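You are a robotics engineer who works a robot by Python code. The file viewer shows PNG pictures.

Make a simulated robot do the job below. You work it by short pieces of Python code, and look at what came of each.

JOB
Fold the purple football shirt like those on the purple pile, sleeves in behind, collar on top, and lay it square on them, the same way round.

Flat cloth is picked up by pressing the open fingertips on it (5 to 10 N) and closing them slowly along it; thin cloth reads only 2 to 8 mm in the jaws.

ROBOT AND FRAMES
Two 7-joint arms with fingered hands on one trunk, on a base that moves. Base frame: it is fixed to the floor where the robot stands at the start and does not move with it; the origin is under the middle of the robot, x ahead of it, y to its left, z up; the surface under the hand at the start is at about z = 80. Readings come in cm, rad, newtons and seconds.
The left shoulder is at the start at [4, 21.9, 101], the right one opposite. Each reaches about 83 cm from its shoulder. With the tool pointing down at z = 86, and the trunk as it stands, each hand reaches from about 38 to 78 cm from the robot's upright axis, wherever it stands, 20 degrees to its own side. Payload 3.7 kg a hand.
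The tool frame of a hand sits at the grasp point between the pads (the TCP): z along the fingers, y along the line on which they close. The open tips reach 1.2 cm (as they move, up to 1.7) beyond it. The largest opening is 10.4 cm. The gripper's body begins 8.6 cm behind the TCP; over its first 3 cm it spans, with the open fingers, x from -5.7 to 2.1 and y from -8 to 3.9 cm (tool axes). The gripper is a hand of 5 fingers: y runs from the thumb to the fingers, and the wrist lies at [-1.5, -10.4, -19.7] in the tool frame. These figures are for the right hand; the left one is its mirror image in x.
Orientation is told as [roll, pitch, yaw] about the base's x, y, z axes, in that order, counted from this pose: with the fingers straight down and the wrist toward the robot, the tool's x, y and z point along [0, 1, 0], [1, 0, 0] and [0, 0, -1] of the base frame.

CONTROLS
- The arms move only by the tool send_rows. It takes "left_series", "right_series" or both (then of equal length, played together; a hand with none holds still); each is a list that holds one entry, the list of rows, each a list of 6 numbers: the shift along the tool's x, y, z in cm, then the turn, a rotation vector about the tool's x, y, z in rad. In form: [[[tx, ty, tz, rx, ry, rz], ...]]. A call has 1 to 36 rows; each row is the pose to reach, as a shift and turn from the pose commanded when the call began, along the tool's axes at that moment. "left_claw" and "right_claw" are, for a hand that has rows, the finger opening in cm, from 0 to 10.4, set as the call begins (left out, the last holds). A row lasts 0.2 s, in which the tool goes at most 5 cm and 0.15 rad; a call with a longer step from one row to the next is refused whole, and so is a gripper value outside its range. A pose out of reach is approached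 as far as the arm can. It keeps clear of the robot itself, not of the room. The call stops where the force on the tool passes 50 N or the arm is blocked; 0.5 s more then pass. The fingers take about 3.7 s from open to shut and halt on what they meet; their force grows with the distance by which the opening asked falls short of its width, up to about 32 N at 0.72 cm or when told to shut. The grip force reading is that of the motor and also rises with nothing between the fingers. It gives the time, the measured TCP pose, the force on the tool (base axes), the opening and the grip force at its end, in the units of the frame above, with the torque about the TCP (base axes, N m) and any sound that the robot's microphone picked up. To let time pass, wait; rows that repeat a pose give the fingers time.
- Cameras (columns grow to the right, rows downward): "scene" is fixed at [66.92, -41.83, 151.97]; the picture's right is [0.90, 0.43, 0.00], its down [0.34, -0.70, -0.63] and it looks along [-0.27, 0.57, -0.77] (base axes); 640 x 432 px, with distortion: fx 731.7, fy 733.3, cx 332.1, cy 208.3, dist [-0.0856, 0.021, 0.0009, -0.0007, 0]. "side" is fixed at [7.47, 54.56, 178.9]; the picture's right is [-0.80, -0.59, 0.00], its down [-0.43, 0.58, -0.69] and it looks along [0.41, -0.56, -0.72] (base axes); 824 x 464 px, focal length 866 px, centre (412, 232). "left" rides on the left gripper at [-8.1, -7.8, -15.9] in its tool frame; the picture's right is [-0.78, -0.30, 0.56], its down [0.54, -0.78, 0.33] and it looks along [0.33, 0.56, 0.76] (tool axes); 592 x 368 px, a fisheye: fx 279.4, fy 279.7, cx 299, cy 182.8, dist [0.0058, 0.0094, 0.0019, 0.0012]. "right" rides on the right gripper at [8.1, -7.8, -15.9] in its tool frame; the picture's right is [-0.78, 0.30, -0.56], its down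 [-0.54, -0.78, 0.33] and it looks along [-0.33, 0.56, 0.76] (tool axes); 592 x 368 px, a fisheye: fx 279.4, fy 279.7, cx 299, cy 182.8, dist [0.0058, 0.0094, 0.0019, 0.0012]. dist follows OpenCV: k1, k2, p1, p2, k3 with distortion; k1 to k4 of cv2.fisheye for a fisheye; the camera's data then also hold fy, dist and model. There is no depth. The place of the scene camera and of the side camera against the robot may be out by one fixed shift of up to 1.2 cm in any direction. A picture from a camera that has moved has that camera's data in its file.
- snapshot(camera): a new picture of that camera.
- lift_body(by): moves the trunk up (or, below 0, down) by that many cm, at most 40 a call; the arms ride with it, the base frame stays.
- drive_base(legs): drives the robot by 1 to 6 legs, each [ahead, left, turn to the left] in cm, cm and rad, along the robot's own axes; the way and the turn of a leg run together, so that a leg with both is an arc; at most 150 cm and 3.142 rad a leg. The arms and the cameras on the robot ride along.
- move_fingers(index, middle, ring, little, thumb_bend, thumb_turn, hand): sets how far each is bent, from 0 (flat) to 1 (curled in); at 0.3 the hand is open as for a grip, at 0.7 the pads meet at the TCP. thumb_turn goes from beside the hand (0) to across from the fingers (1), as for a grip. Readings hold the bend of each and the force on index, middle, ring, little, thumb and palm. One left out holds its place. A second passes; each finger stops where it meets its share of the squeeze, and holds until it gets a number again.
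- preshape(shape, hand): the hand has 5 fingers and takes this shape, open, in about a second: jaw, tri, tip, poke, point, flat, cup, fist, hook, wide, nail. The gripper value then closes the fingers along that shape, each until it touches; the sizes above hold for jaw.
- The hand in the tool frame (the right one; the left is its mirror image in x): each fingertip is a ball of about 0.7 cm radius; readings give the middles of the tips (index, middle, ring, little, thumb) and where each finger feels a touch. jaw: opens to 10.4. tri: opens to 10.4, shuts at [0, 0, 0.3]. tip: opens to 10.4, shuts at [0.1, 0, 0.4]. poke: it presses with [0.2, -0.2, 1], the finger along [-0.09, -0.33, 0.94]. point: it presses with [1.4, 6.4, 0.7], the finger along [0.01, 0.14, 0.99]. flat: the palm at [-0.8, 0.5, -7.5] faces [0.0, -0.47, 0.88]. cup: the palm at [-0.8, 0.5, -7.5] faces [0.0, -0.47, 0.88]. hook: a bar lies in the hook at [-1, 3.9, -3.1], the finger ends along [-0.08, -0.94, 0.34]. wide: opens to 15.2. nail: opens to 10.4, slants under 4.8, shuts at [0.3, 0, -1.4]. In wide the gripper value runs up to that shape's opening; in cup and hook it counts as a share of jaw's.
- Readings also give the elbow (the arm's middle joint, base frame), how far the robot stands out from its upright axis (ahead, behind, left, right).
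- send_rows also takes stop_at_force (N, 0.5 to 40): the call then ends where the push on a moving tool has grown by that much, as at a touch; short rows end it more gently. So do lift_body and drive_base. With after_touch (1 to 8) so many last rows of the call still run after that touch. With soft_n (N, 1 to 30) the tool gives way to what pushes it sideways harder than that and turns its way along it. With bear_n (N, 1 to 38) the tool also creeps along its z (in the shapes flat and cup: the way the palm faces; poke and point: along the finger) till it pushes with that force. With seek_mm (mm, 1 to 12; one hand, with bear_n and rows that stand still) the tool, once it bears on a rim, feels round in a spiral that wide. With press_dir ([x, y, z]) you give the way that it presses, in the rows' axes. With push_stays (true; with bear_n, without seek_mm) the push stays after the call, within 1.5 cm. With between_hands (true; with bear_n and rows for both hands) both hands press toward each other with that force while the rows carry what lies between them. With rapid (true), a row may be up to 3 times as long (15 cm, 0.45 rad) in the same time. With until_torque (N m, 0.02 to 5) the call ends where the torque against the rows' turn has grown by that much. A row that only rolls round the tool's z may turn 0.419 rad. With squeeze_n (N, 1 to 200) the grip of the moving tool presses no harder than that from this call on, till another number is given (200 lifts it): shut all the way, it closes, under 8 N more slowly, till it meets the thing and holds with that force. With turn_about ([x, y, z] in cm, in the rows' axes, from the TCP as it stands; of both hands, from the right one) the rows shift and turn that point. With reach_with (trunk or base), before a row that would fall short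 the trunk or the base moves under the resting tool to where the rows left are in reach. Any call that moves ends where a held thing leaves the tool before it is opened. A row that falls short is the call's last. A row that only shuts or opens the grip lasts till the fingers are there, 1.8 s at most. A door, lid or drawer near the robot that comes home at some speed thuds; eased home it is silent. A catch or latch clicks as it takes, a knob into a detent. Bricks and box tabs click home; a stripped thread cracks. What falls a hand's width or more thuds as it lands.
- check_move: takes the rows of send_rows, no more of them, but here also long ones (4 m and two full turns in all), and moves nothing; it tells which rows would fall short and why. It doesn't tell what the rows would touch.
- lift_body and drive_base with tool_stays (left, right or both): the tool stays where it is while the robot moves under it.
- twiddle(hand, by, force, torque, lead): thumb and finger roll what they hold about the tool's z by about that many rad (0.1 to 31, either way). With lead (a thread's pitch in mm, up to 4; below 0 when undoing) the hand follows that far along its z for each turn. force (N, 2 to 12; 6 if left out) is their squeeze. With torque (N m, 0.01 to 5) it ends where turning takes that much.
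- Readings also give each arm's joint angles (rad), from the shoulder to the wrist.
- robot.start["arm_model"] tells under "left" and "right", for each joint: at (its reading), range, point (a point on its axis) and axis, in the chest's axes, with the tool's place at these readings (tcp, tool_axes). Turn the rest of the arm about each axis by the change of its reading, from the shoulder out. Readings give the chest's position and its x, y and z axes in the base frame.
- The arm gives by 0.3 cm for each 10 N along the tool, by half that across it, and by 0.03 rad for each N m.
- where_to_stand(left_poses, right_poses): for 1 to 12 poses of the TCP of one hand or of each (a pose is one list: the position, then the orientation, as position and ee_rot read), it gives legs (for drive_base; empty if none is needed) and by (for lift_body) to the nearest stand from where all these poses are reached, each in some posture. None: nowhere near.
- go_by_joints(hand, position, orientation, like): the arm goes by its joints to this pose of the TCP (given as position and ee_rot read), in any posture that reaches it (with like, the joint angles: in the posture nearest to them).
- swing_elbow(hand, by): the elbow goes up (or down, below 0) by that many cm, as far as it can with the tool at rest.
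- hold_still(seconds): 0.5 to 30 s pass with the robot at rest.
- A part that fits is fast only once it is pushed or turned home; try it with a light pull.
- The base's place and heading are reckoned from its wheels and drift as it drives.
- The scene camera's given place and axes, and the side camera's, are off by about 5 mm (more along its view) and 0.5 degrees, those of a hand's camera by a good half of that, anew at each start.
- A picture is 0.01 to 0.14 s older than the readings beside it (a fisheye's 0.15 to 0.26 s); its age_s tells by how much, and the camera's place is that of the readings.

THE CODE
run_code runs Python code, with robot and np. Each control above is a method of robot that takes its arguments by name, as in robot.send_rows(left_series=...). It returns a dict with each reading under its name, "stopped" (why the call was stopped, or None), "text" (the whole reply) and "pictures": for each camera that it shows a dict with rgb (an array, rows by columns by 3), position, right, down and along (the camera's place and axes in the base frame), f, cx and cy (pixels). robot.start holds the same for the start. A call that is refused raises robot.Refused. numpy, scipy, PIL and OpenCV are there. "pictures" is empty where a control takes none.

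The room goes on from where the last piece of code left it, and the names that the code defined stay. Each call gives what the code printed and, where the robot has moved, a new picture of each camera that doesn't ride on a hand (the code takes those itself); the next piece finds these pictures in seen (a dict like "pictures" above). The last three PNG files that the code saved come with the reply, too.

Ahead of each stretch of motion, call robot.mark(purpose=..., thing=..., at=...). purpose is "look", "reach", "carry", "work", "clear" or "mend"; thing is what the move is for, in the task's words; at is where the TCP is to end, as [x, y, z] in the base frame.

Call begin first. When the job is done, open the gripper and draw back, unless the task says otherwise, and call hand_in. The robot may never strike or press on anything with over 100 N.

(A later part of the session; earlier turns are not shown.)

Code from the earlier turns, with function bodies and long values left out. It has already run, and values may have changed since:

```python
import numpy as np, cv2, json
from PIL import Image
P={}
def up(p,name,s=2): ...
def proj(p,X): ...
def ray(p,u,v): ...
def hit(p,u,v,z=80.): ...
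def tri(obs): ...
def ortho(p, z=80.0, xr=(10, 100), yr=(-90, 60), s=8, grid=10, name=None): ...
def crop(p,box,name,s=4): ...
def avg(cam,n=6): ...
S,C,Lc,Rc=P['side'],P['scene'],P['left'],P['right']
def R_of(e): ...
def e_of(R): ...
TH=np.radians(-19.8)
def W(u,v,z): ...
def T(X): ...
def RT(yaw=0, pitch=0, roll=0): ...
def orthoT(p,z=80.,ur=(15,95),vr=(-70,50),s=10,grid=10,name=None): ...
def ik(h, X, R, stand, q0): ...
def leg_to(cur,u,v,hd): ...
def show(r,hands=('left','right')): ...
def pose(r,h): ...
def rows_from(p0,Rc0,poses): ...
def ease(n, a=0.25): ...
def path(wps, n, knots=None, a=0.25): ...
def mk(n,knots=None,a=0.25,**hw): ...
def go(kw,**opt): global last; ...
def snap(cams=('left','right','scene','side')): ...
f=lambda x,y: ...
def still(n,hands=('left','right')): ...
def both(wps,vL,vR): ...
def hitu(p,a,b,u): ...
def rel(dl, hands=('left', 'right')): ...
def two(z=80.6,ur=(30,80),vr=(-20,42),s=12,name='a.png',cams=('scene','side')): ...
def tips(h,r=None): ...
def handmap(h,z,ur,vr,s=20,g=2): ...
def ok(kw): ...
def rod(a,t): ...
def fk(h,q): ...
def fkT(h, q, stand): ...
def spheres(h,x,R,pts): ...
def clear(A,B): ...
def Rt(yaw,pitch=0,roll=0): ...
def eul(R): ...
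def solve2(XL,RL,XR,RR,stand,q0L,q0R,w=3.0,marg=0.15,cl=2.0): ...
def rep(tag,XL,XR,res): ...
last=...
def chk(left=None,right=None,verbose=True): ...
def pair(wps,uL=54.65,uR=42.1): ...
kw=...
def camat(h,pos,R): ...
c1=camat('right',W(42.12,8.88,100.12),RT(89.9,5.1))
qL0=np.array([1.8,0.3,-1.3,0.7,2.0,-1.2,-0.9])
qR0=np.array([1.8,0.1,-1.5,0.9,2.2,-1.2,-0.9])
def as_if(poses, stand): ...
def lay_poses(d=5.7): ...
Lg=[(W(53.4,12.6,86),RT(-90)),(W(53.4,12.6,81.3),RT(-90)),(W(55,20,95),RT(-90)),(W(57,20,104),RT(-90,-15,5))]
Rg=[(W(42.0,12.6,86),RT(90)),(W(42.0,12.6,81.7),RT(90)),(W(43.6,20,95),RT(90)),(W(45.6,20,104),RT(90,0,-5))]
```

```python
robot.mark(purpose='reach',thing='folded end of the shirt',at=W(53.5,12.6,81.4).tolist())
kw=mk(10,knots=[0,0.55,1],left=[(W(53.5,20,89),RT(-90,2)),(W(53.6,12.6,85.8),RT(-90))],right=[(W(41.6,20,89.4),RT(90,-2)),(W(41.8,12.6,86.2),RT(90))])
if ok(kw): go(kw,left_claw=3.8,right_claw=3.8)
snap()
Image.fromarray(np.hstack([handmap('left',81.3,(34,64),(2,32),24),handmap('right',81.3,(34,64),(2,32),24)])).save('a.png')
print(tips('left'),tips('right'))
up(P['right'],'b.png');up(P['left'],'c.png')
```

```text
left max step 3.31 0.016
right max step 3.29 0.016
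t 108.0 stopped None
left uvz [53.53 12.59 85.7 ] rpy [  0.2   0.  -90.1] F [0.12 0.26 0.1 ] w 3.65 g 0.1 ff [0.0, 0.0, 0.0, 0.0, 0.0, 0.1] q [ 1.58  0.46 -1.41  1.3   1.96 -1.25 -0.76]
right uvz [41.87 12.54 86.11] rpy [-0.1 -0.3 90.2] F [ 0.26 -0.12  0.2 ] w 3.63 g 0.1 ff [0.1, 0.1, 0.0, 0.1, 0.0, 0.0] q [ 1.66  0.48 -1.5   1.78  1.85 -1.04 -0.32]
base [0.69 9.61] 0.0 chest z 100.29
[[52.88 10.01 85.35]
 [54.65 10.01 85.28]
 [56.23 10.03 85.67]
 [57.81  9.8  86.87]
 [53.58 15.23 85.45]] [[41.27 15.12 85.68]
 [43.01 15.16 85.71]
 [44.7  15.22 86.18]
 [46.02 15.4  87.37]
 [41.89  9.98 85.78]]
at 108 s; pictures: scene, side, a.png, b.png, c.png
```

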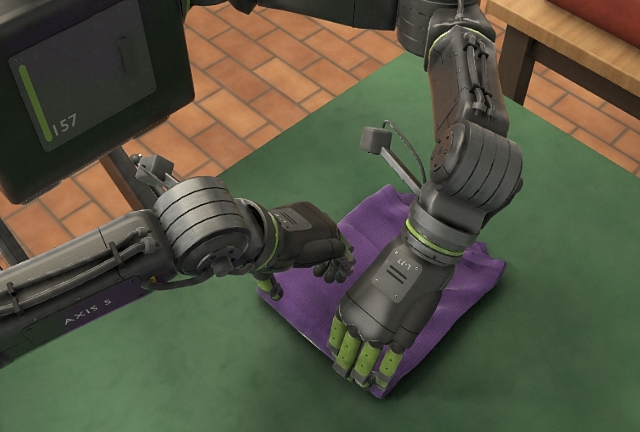

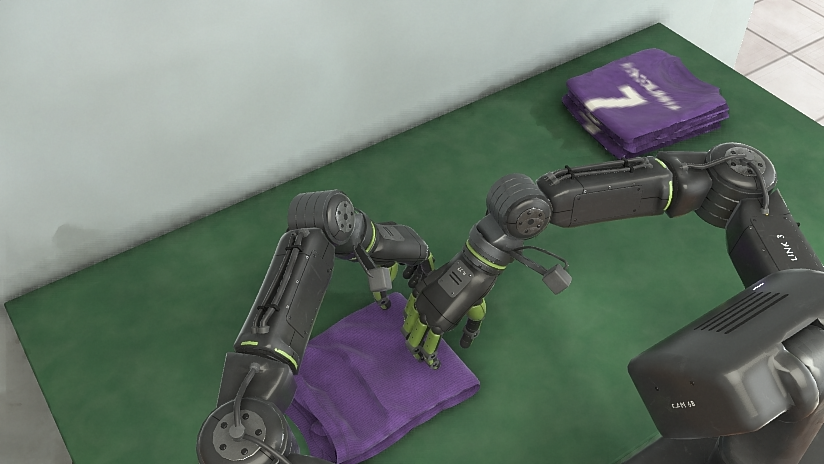

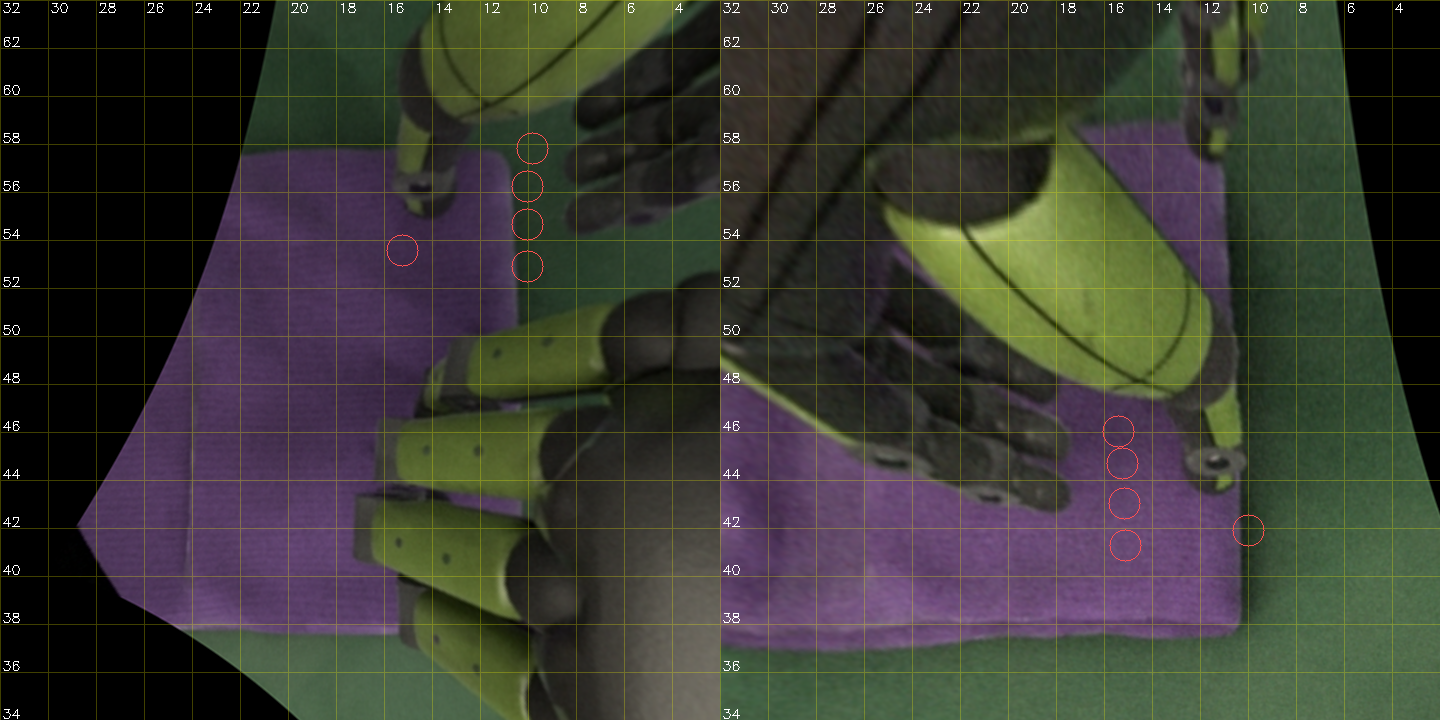

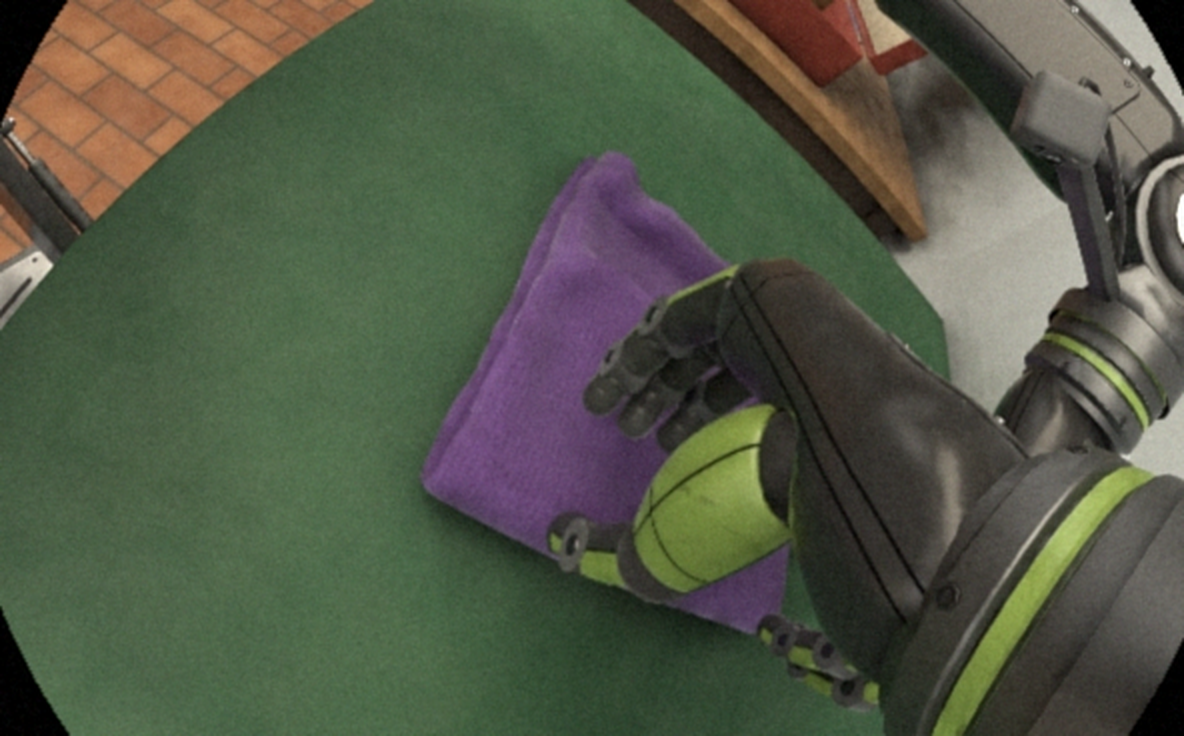

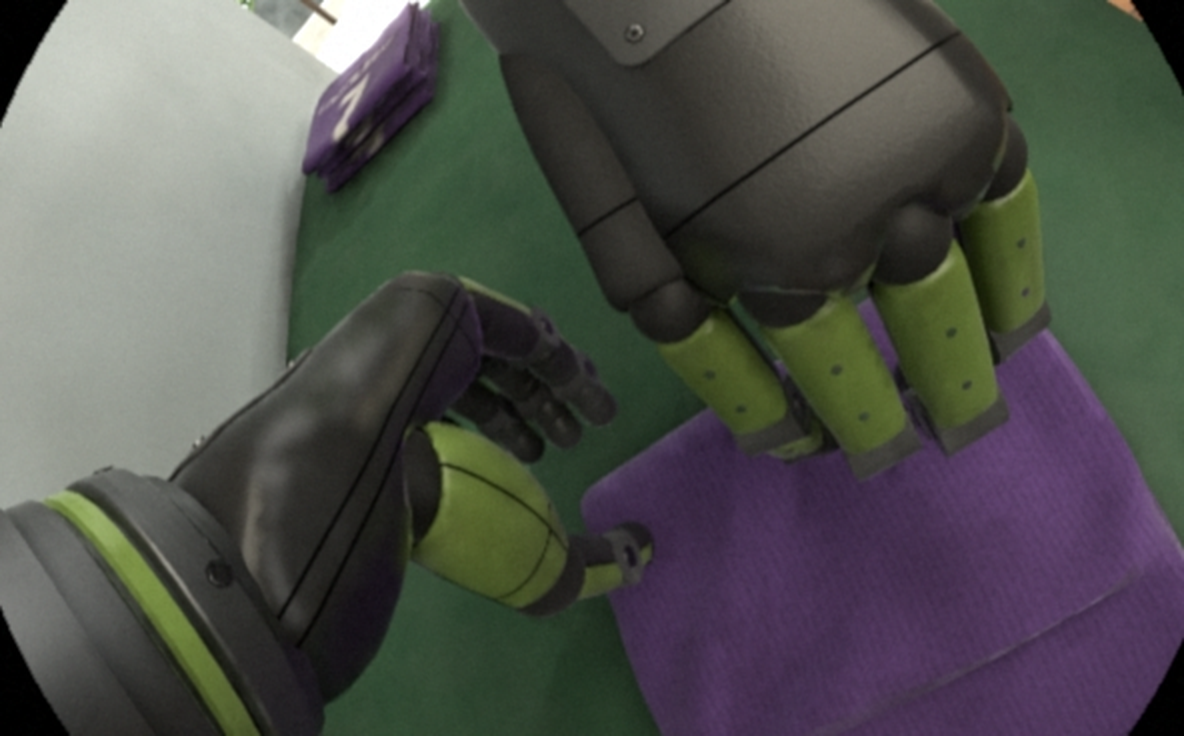

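```python
kw=mk(4,left=[(W(53.6,13.45,82.5),RT(-90))],right=[(W(41.8,13.1,82.9),RT(90))])
if ok(kw):
    go(kw)
    go(still(7),bear_n=8)
snap()
up(P['right'],'b.png');up(P['left'],'c.png');crop(P['scene'],(230,160,570,432),'a.png',4)
```

```text
left max step 1.03 0.001
right max step 1.01 0.002
t 109.4 stopped None
left uvz [53.59 13.48 82.48] rpy [  0.1   0.1 -90.1] F [-0.22  0.03  0.3 ] w 3.65 g 0.1 ff [0.0, 0.0, 0.0, 0.0, 0.0, 0.0] q [ 1.53  0.48 -1.44  1.32  1.95 -1.2  -0.8 ]
right uvz [41.69 13.15 82.93] rpy [ 0.3  0.  89.8] F [ 0.01 -0.32  0.4 ] w 3.63 g 0.1 ff [0.0, 0.0, 0.1, 0.0, 0.0, 0.0] q [ 1.62  0.47 -1.55  1.78  1.8  -0.98 -0.3 ]
base [0.7  9.62] 0.0 chest z 100.43
t 111.7 stopped None
left uvz [53.56 13.38 81.5 ] rpy [  0.3   0.1 -90. ] F [-0.25 -0.2   6.6 ] w 3.97 g 0.1 ff [0.0, 0.0, 0.0, 0.1, 0.0, 0.1] q [ 1.51  0.48 -1.44  1.32  1.94 -1.19 -0.81]
right uvz [41.75 13.15 81.96] rpy [ 0.1 -0.3 89.8] F [ 0.16 -0.15  6.7 ] w 3.86 g 0.1 ff [0.0, 0.1, 0.0, 0.0, 0.0, 0.1] q [ 1.59  0.47 -1.56  1.78  1.78 -0.96 -0.32]
base [0.69 9.61] 0.0 chest z 100.45
at 113 s; pictures: scene, side, b.png, c.png, a.png
```

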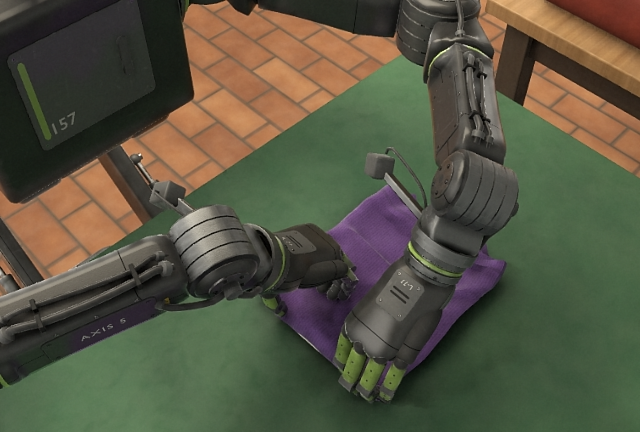

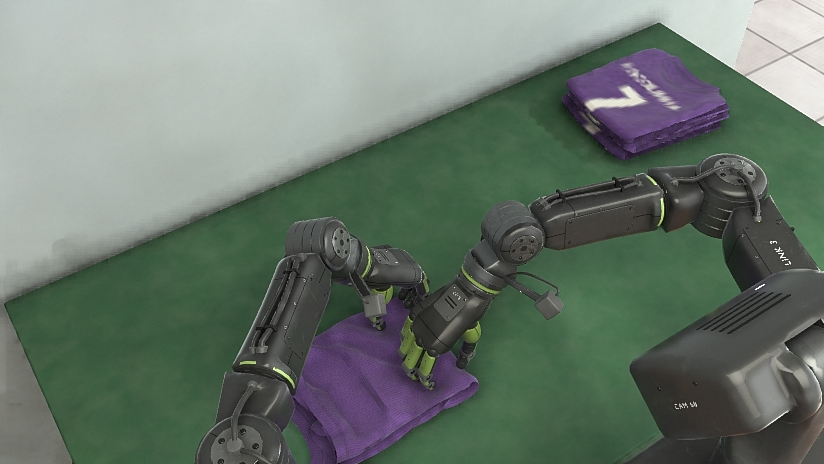

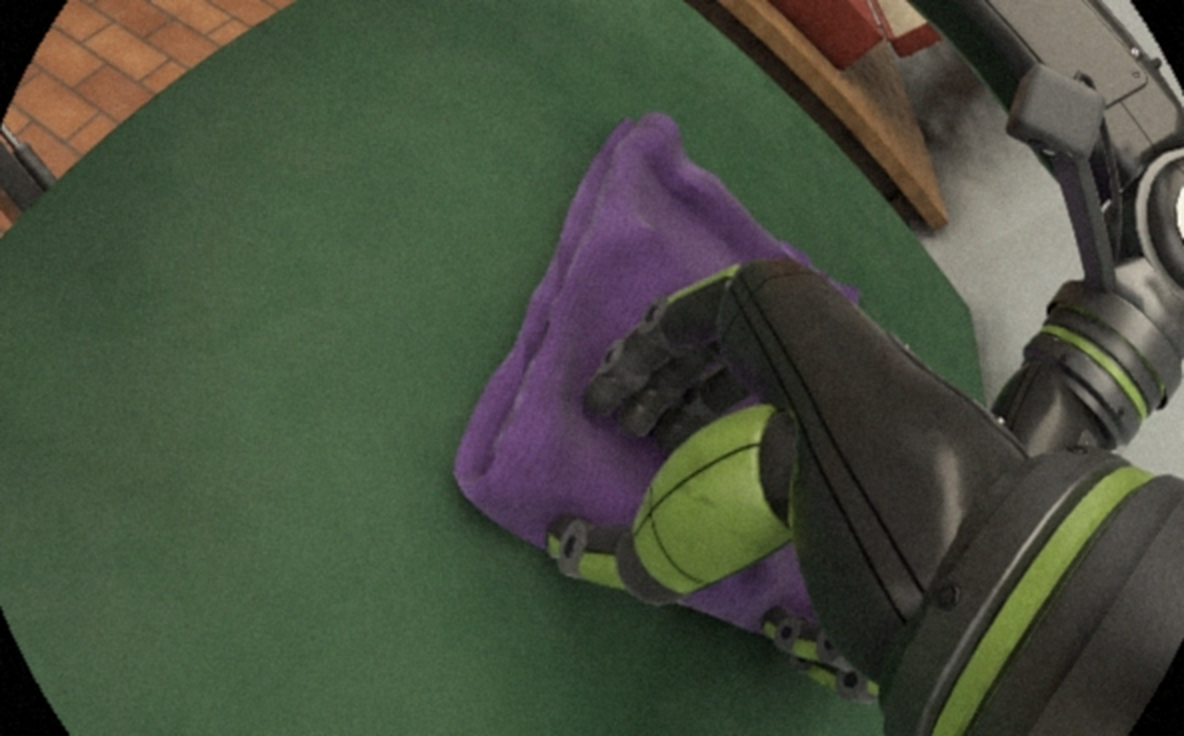

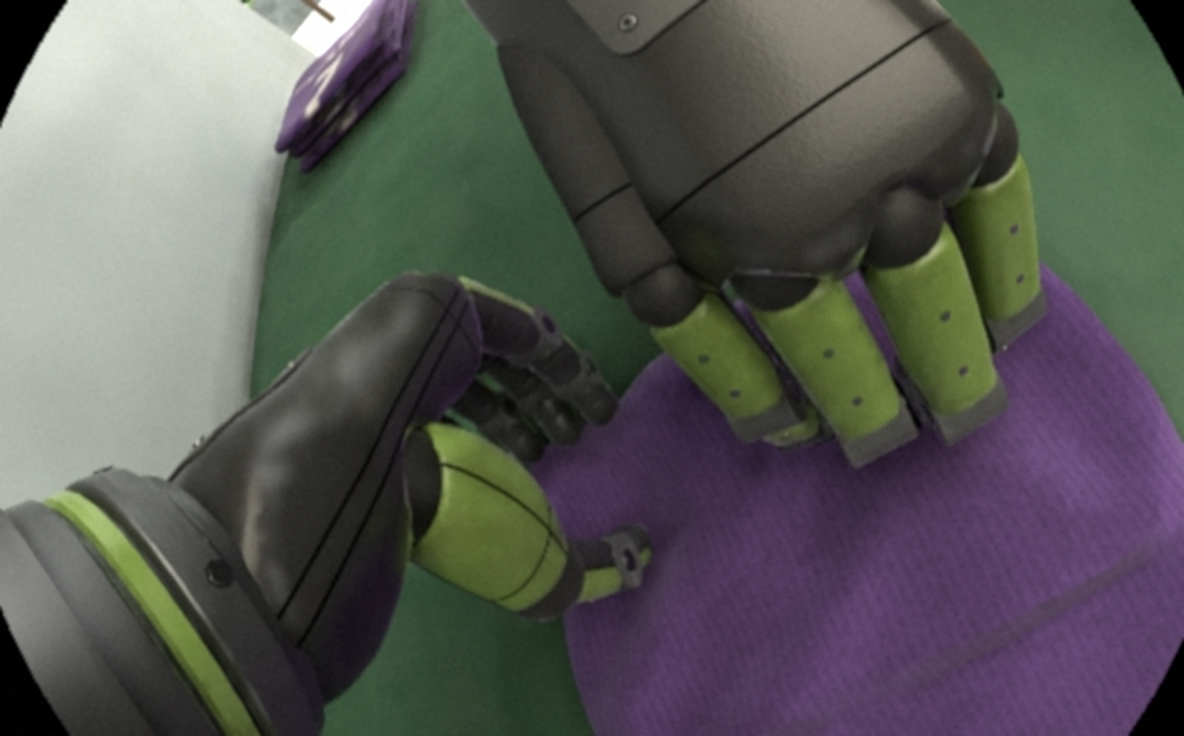

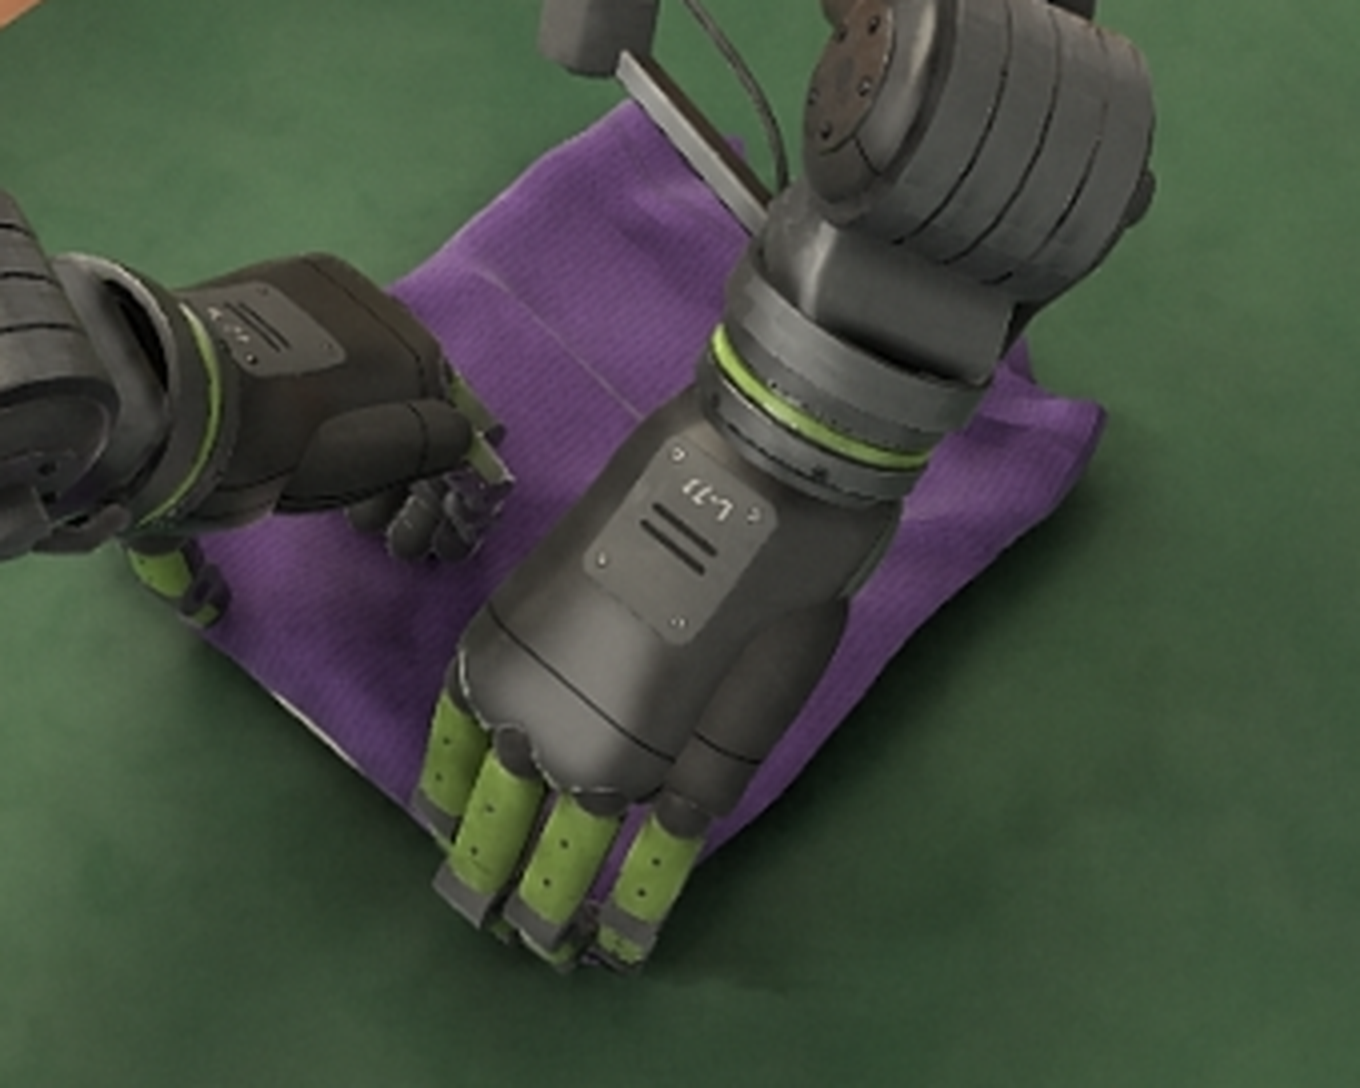

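```python
robot.mark(purpose='work',thing='folded end of the shirt',at=W(53.6,13.4,81.5).tolist())
go(still(8),bear_n=8,left_claw=0,right_claw=0)
print(last['left_fingertips'],last['right_fingertips'])
snap()
up(P['right'],'b.png');up(P['left'],'c.png');crop(P['scene'],(230,160,570,432),'a.png',4)
```

```text
t 116.5 stopped None
left uvz [53.62 13.31 81.59] rpy [  0.4  -0.1 -90.1] F [-1.03 -0.69  8.  ] w 0.0 g 31.7 ff [0.0, 0.0, 0.1, 0.0, 0.0, 0.0] q [ 1.51  0.48 -1.43  1.31  1.94 -1.19 -0.81]
right uvz [41.78 13.18 82.01] rpy [ 0.  -0.3 89.9] F [0.15 0.16 7.9 ] w 0.21 g 32.1 ff [0.1, 0.0, 0.0, 0.0, 0.1, 0.0] q [ 1.59  0.47 -1.56  1.78  1.78 -0.96 -0.32]
base [0.69 9.61] 0.0 chest z 100.45
[[-0.7, 0.28, 0.4], [1.14, 0.19, 0.52], [2.71, 0.02, 0.01], [4.29, 0.14, -1.23], [-0.14, -1.46, 0.17]] [[0.43, 1.01, 0.35], [-1.25, 0.94, 0.4], [-2.8, 0.48, 0.1], [-4.22, 0.45, -1.18], [-0.01, -0.81, 0.21]]
at 117 s; pictures: scene, side, b.png, c.png, a.png
```

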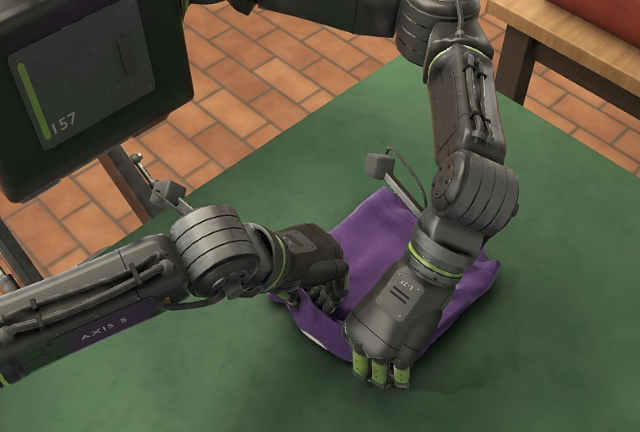

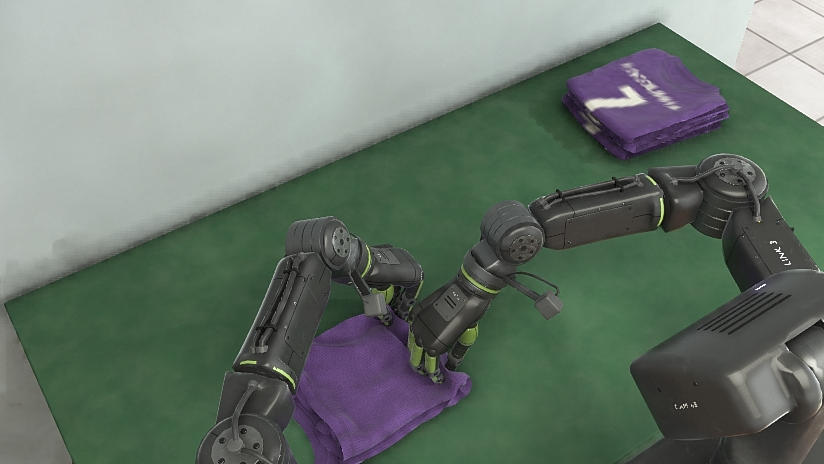

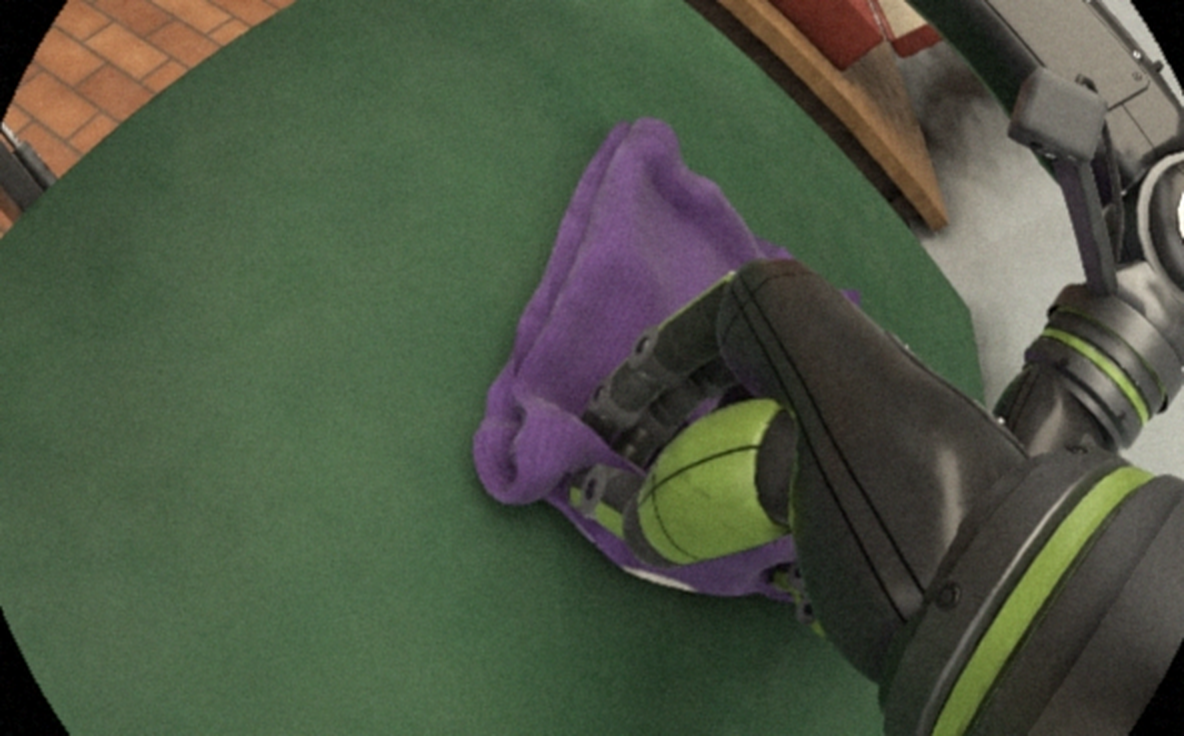

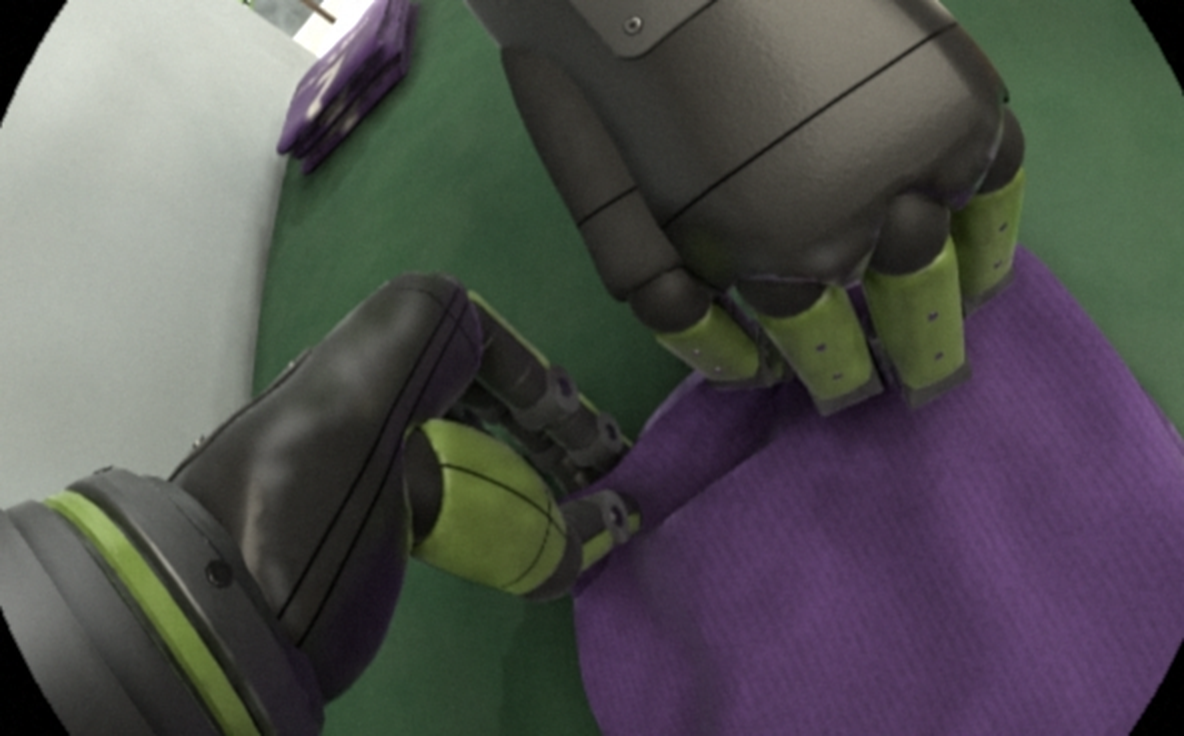

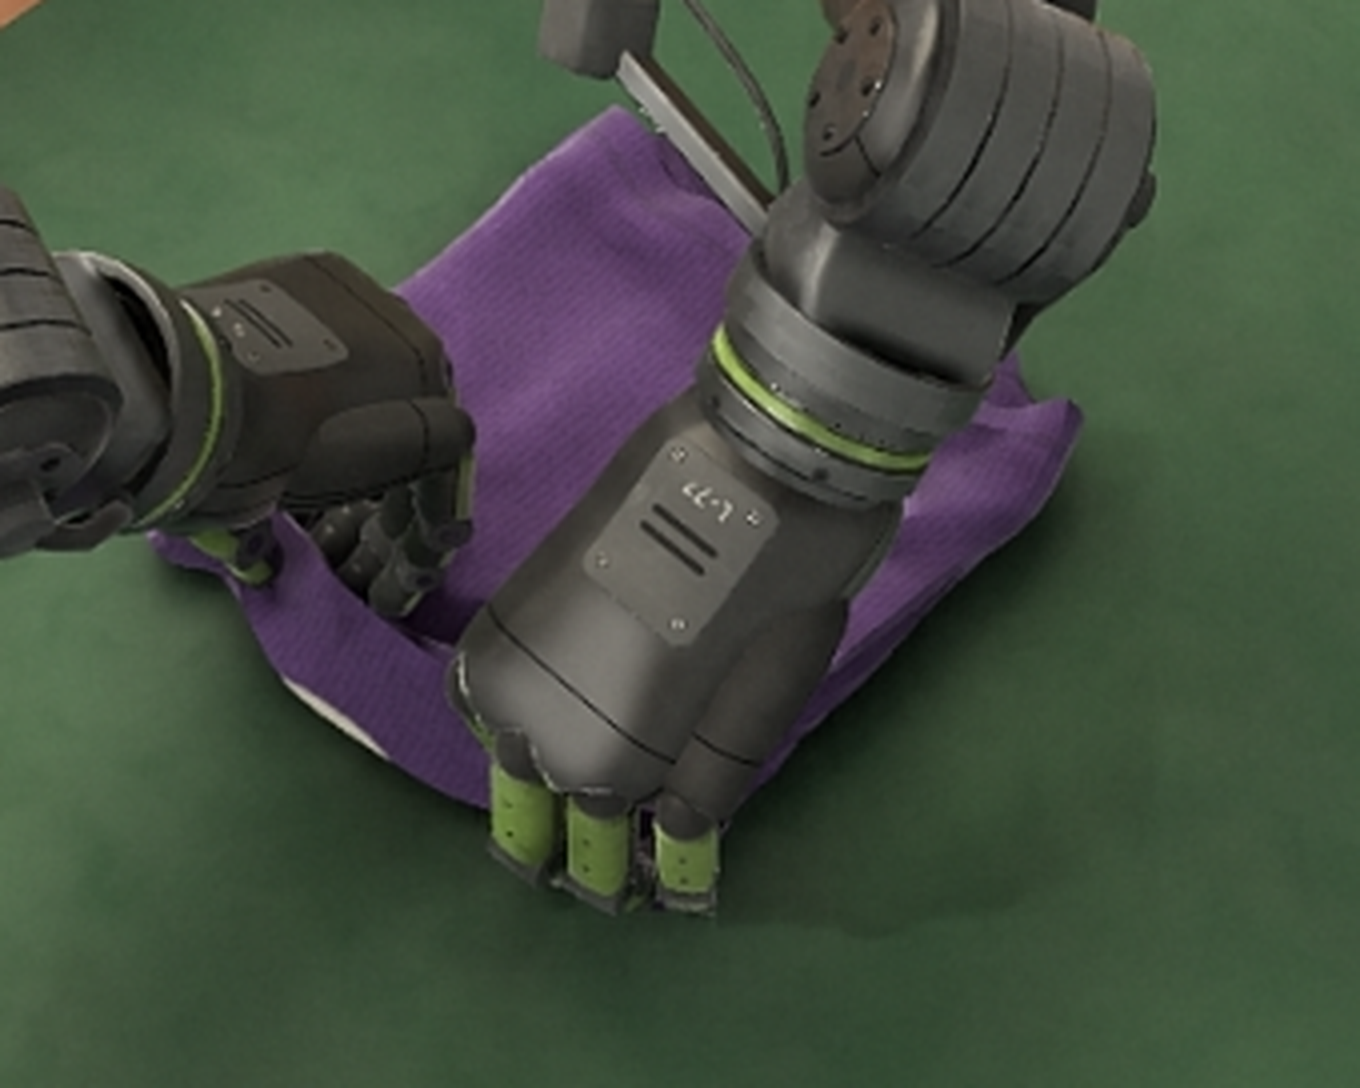

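```python
robot.mark(purpose='carry',thing='folded purple shirt',at=W(75,-41,88.3).tolist())
kw=mk(9,knots=[0,0.5,1],left=[(W(53.7,14.3,87.5),RT(-90)),(W(53.8,17.3,93.3),RT(-90,-4))],right=[(W(41.8,14.1,87.9),RT(90)),(W(41.8,17.1,93.7),RT(90,-2))])
if ok(kw): go(kw)
snap()
up(P['right'],'b.png');up(P['left'],'c.png');crop(P['scene'],(200,140,540,412),'a.png',4)
```

```text
left max step 1.83 0.023
right max step 1.83 0.011
t 119.9 stopped None
left uvz [53.86 17.48 92.76] rpy [ -0.7  -3.8 -89.6] F [-0.73 -0.05 -0.6 ] w 0.0 g 32.1 ff [0.1, 0.1, 0.1, 0.0, 0.1, 0.1] q [ 1.64  0.55 -1.31  1.25  2.07 -1.39 -0.81]
right uvz [41.75 17.15 93.21] rpy [ 0.2 -1.9 90. ] F [ 0.6   0.11 -0.3 ] w 0.23 g 31.8 ff [0.0, 0.0, 0.1, 0.0, 0.0, 0.1] q [ 1.76  0.34 -1.43  1.65  1.94 -1.1  -0.26]
base [0.7  9.62] 0.0 chest z 100.75
at 121 s; pictures: scene, side, b.png, c.png, a.png
```

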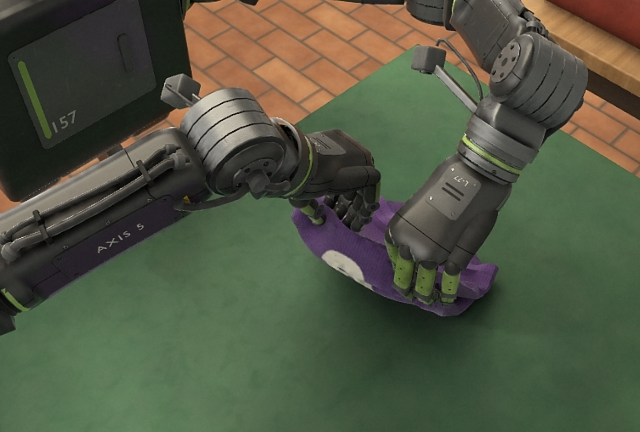

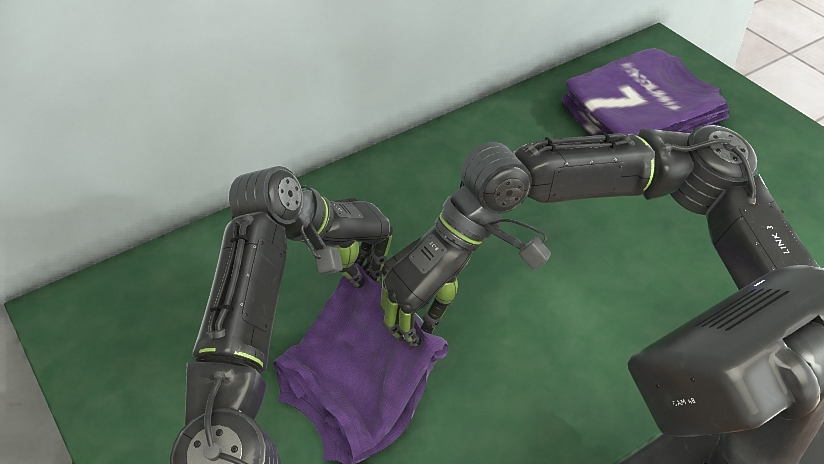

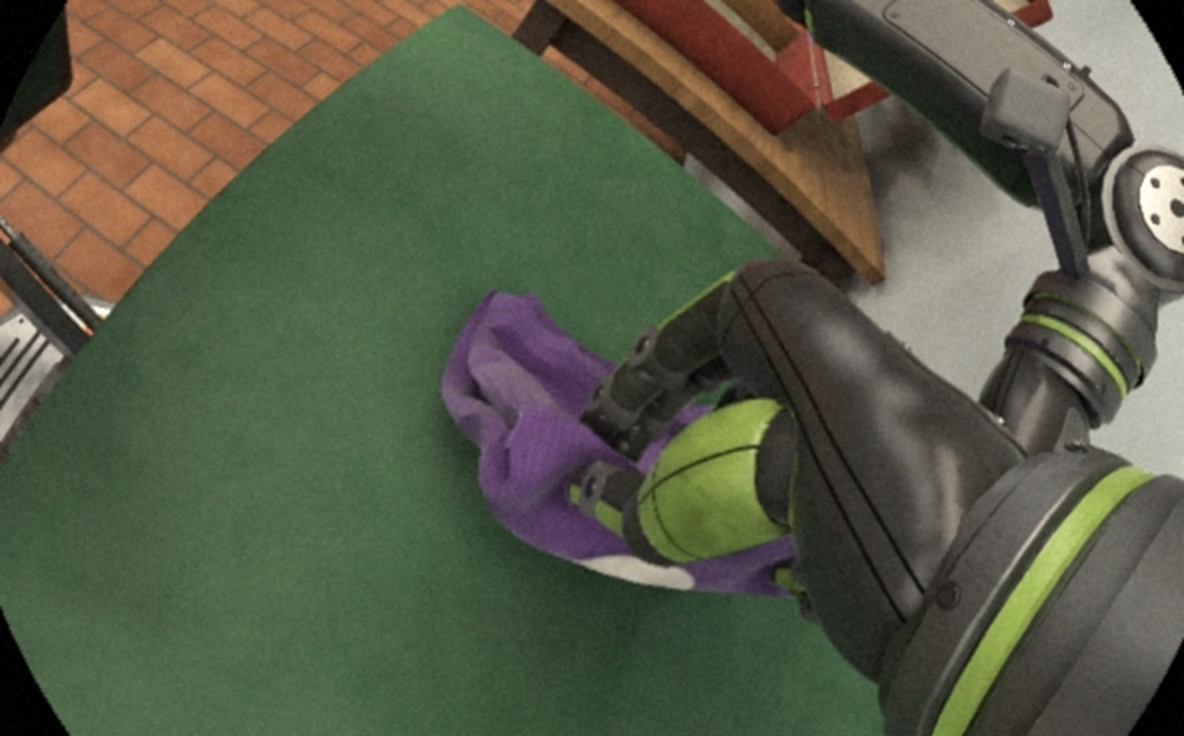

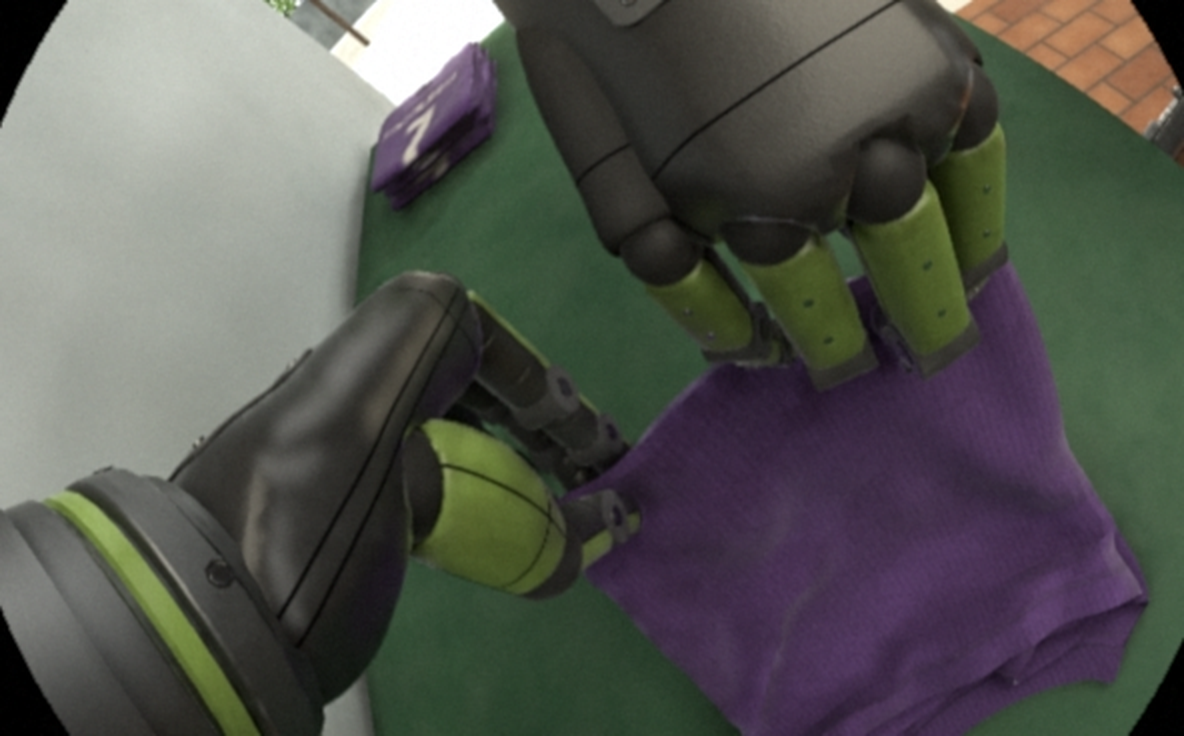

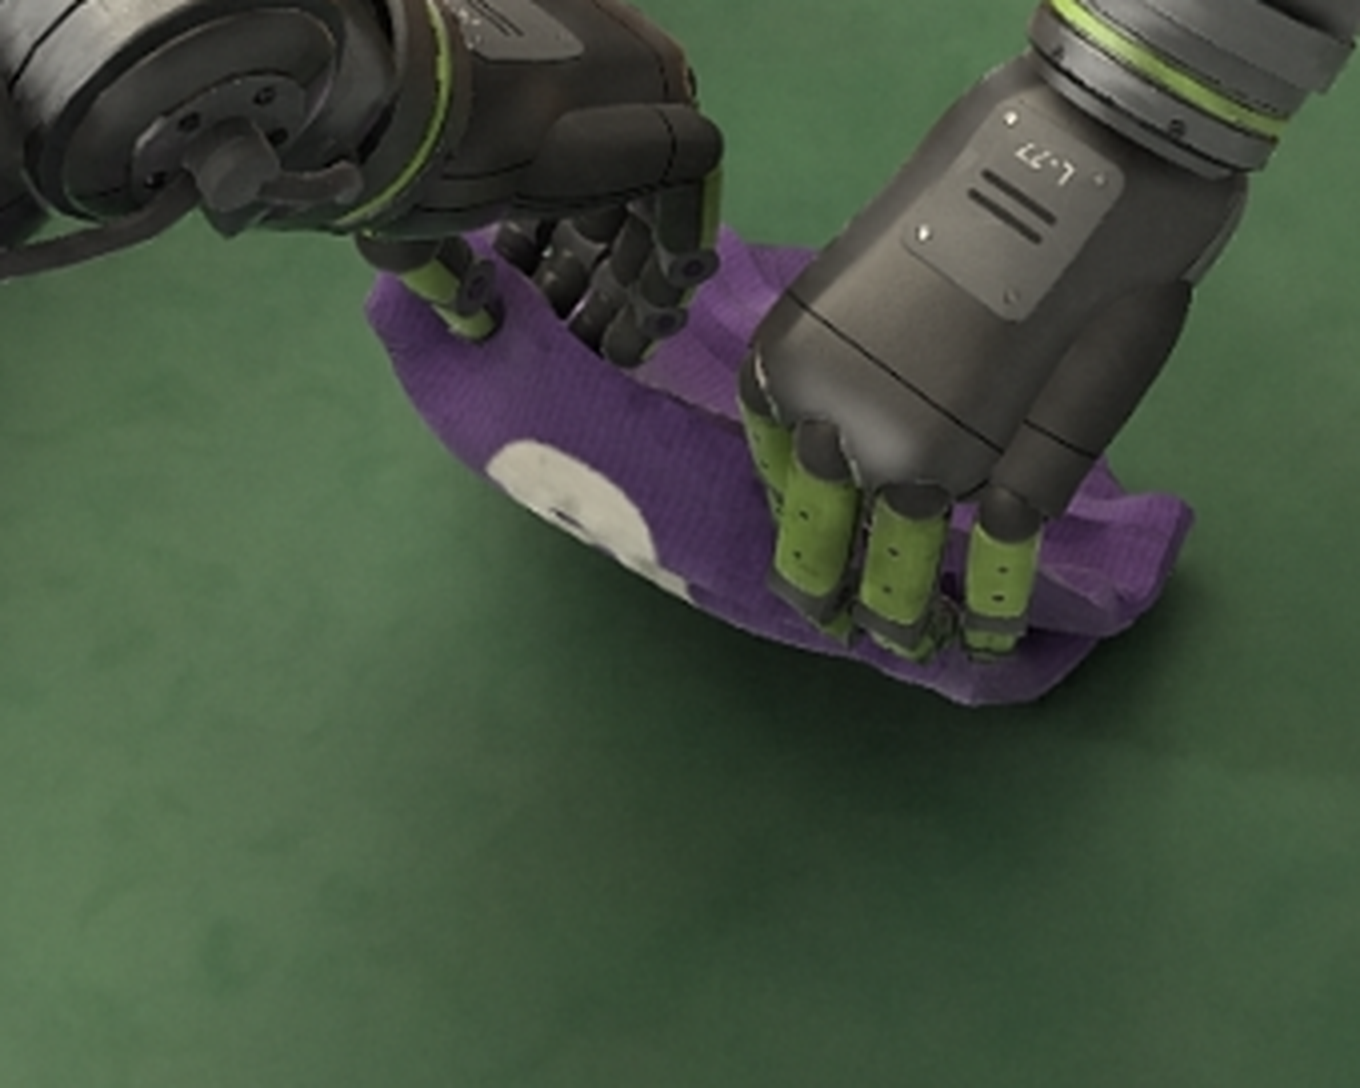

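```python
snap()
crop(P['side'],(250,250,480,464),'a.png',6)
crop(P['right'],(200,130,420,320),'b.png',6)
crop(P['scene'],(280,180,510,330),'c.png',6)
```

```text
at 121 s; pictures: a.png, b.png, c.png
```

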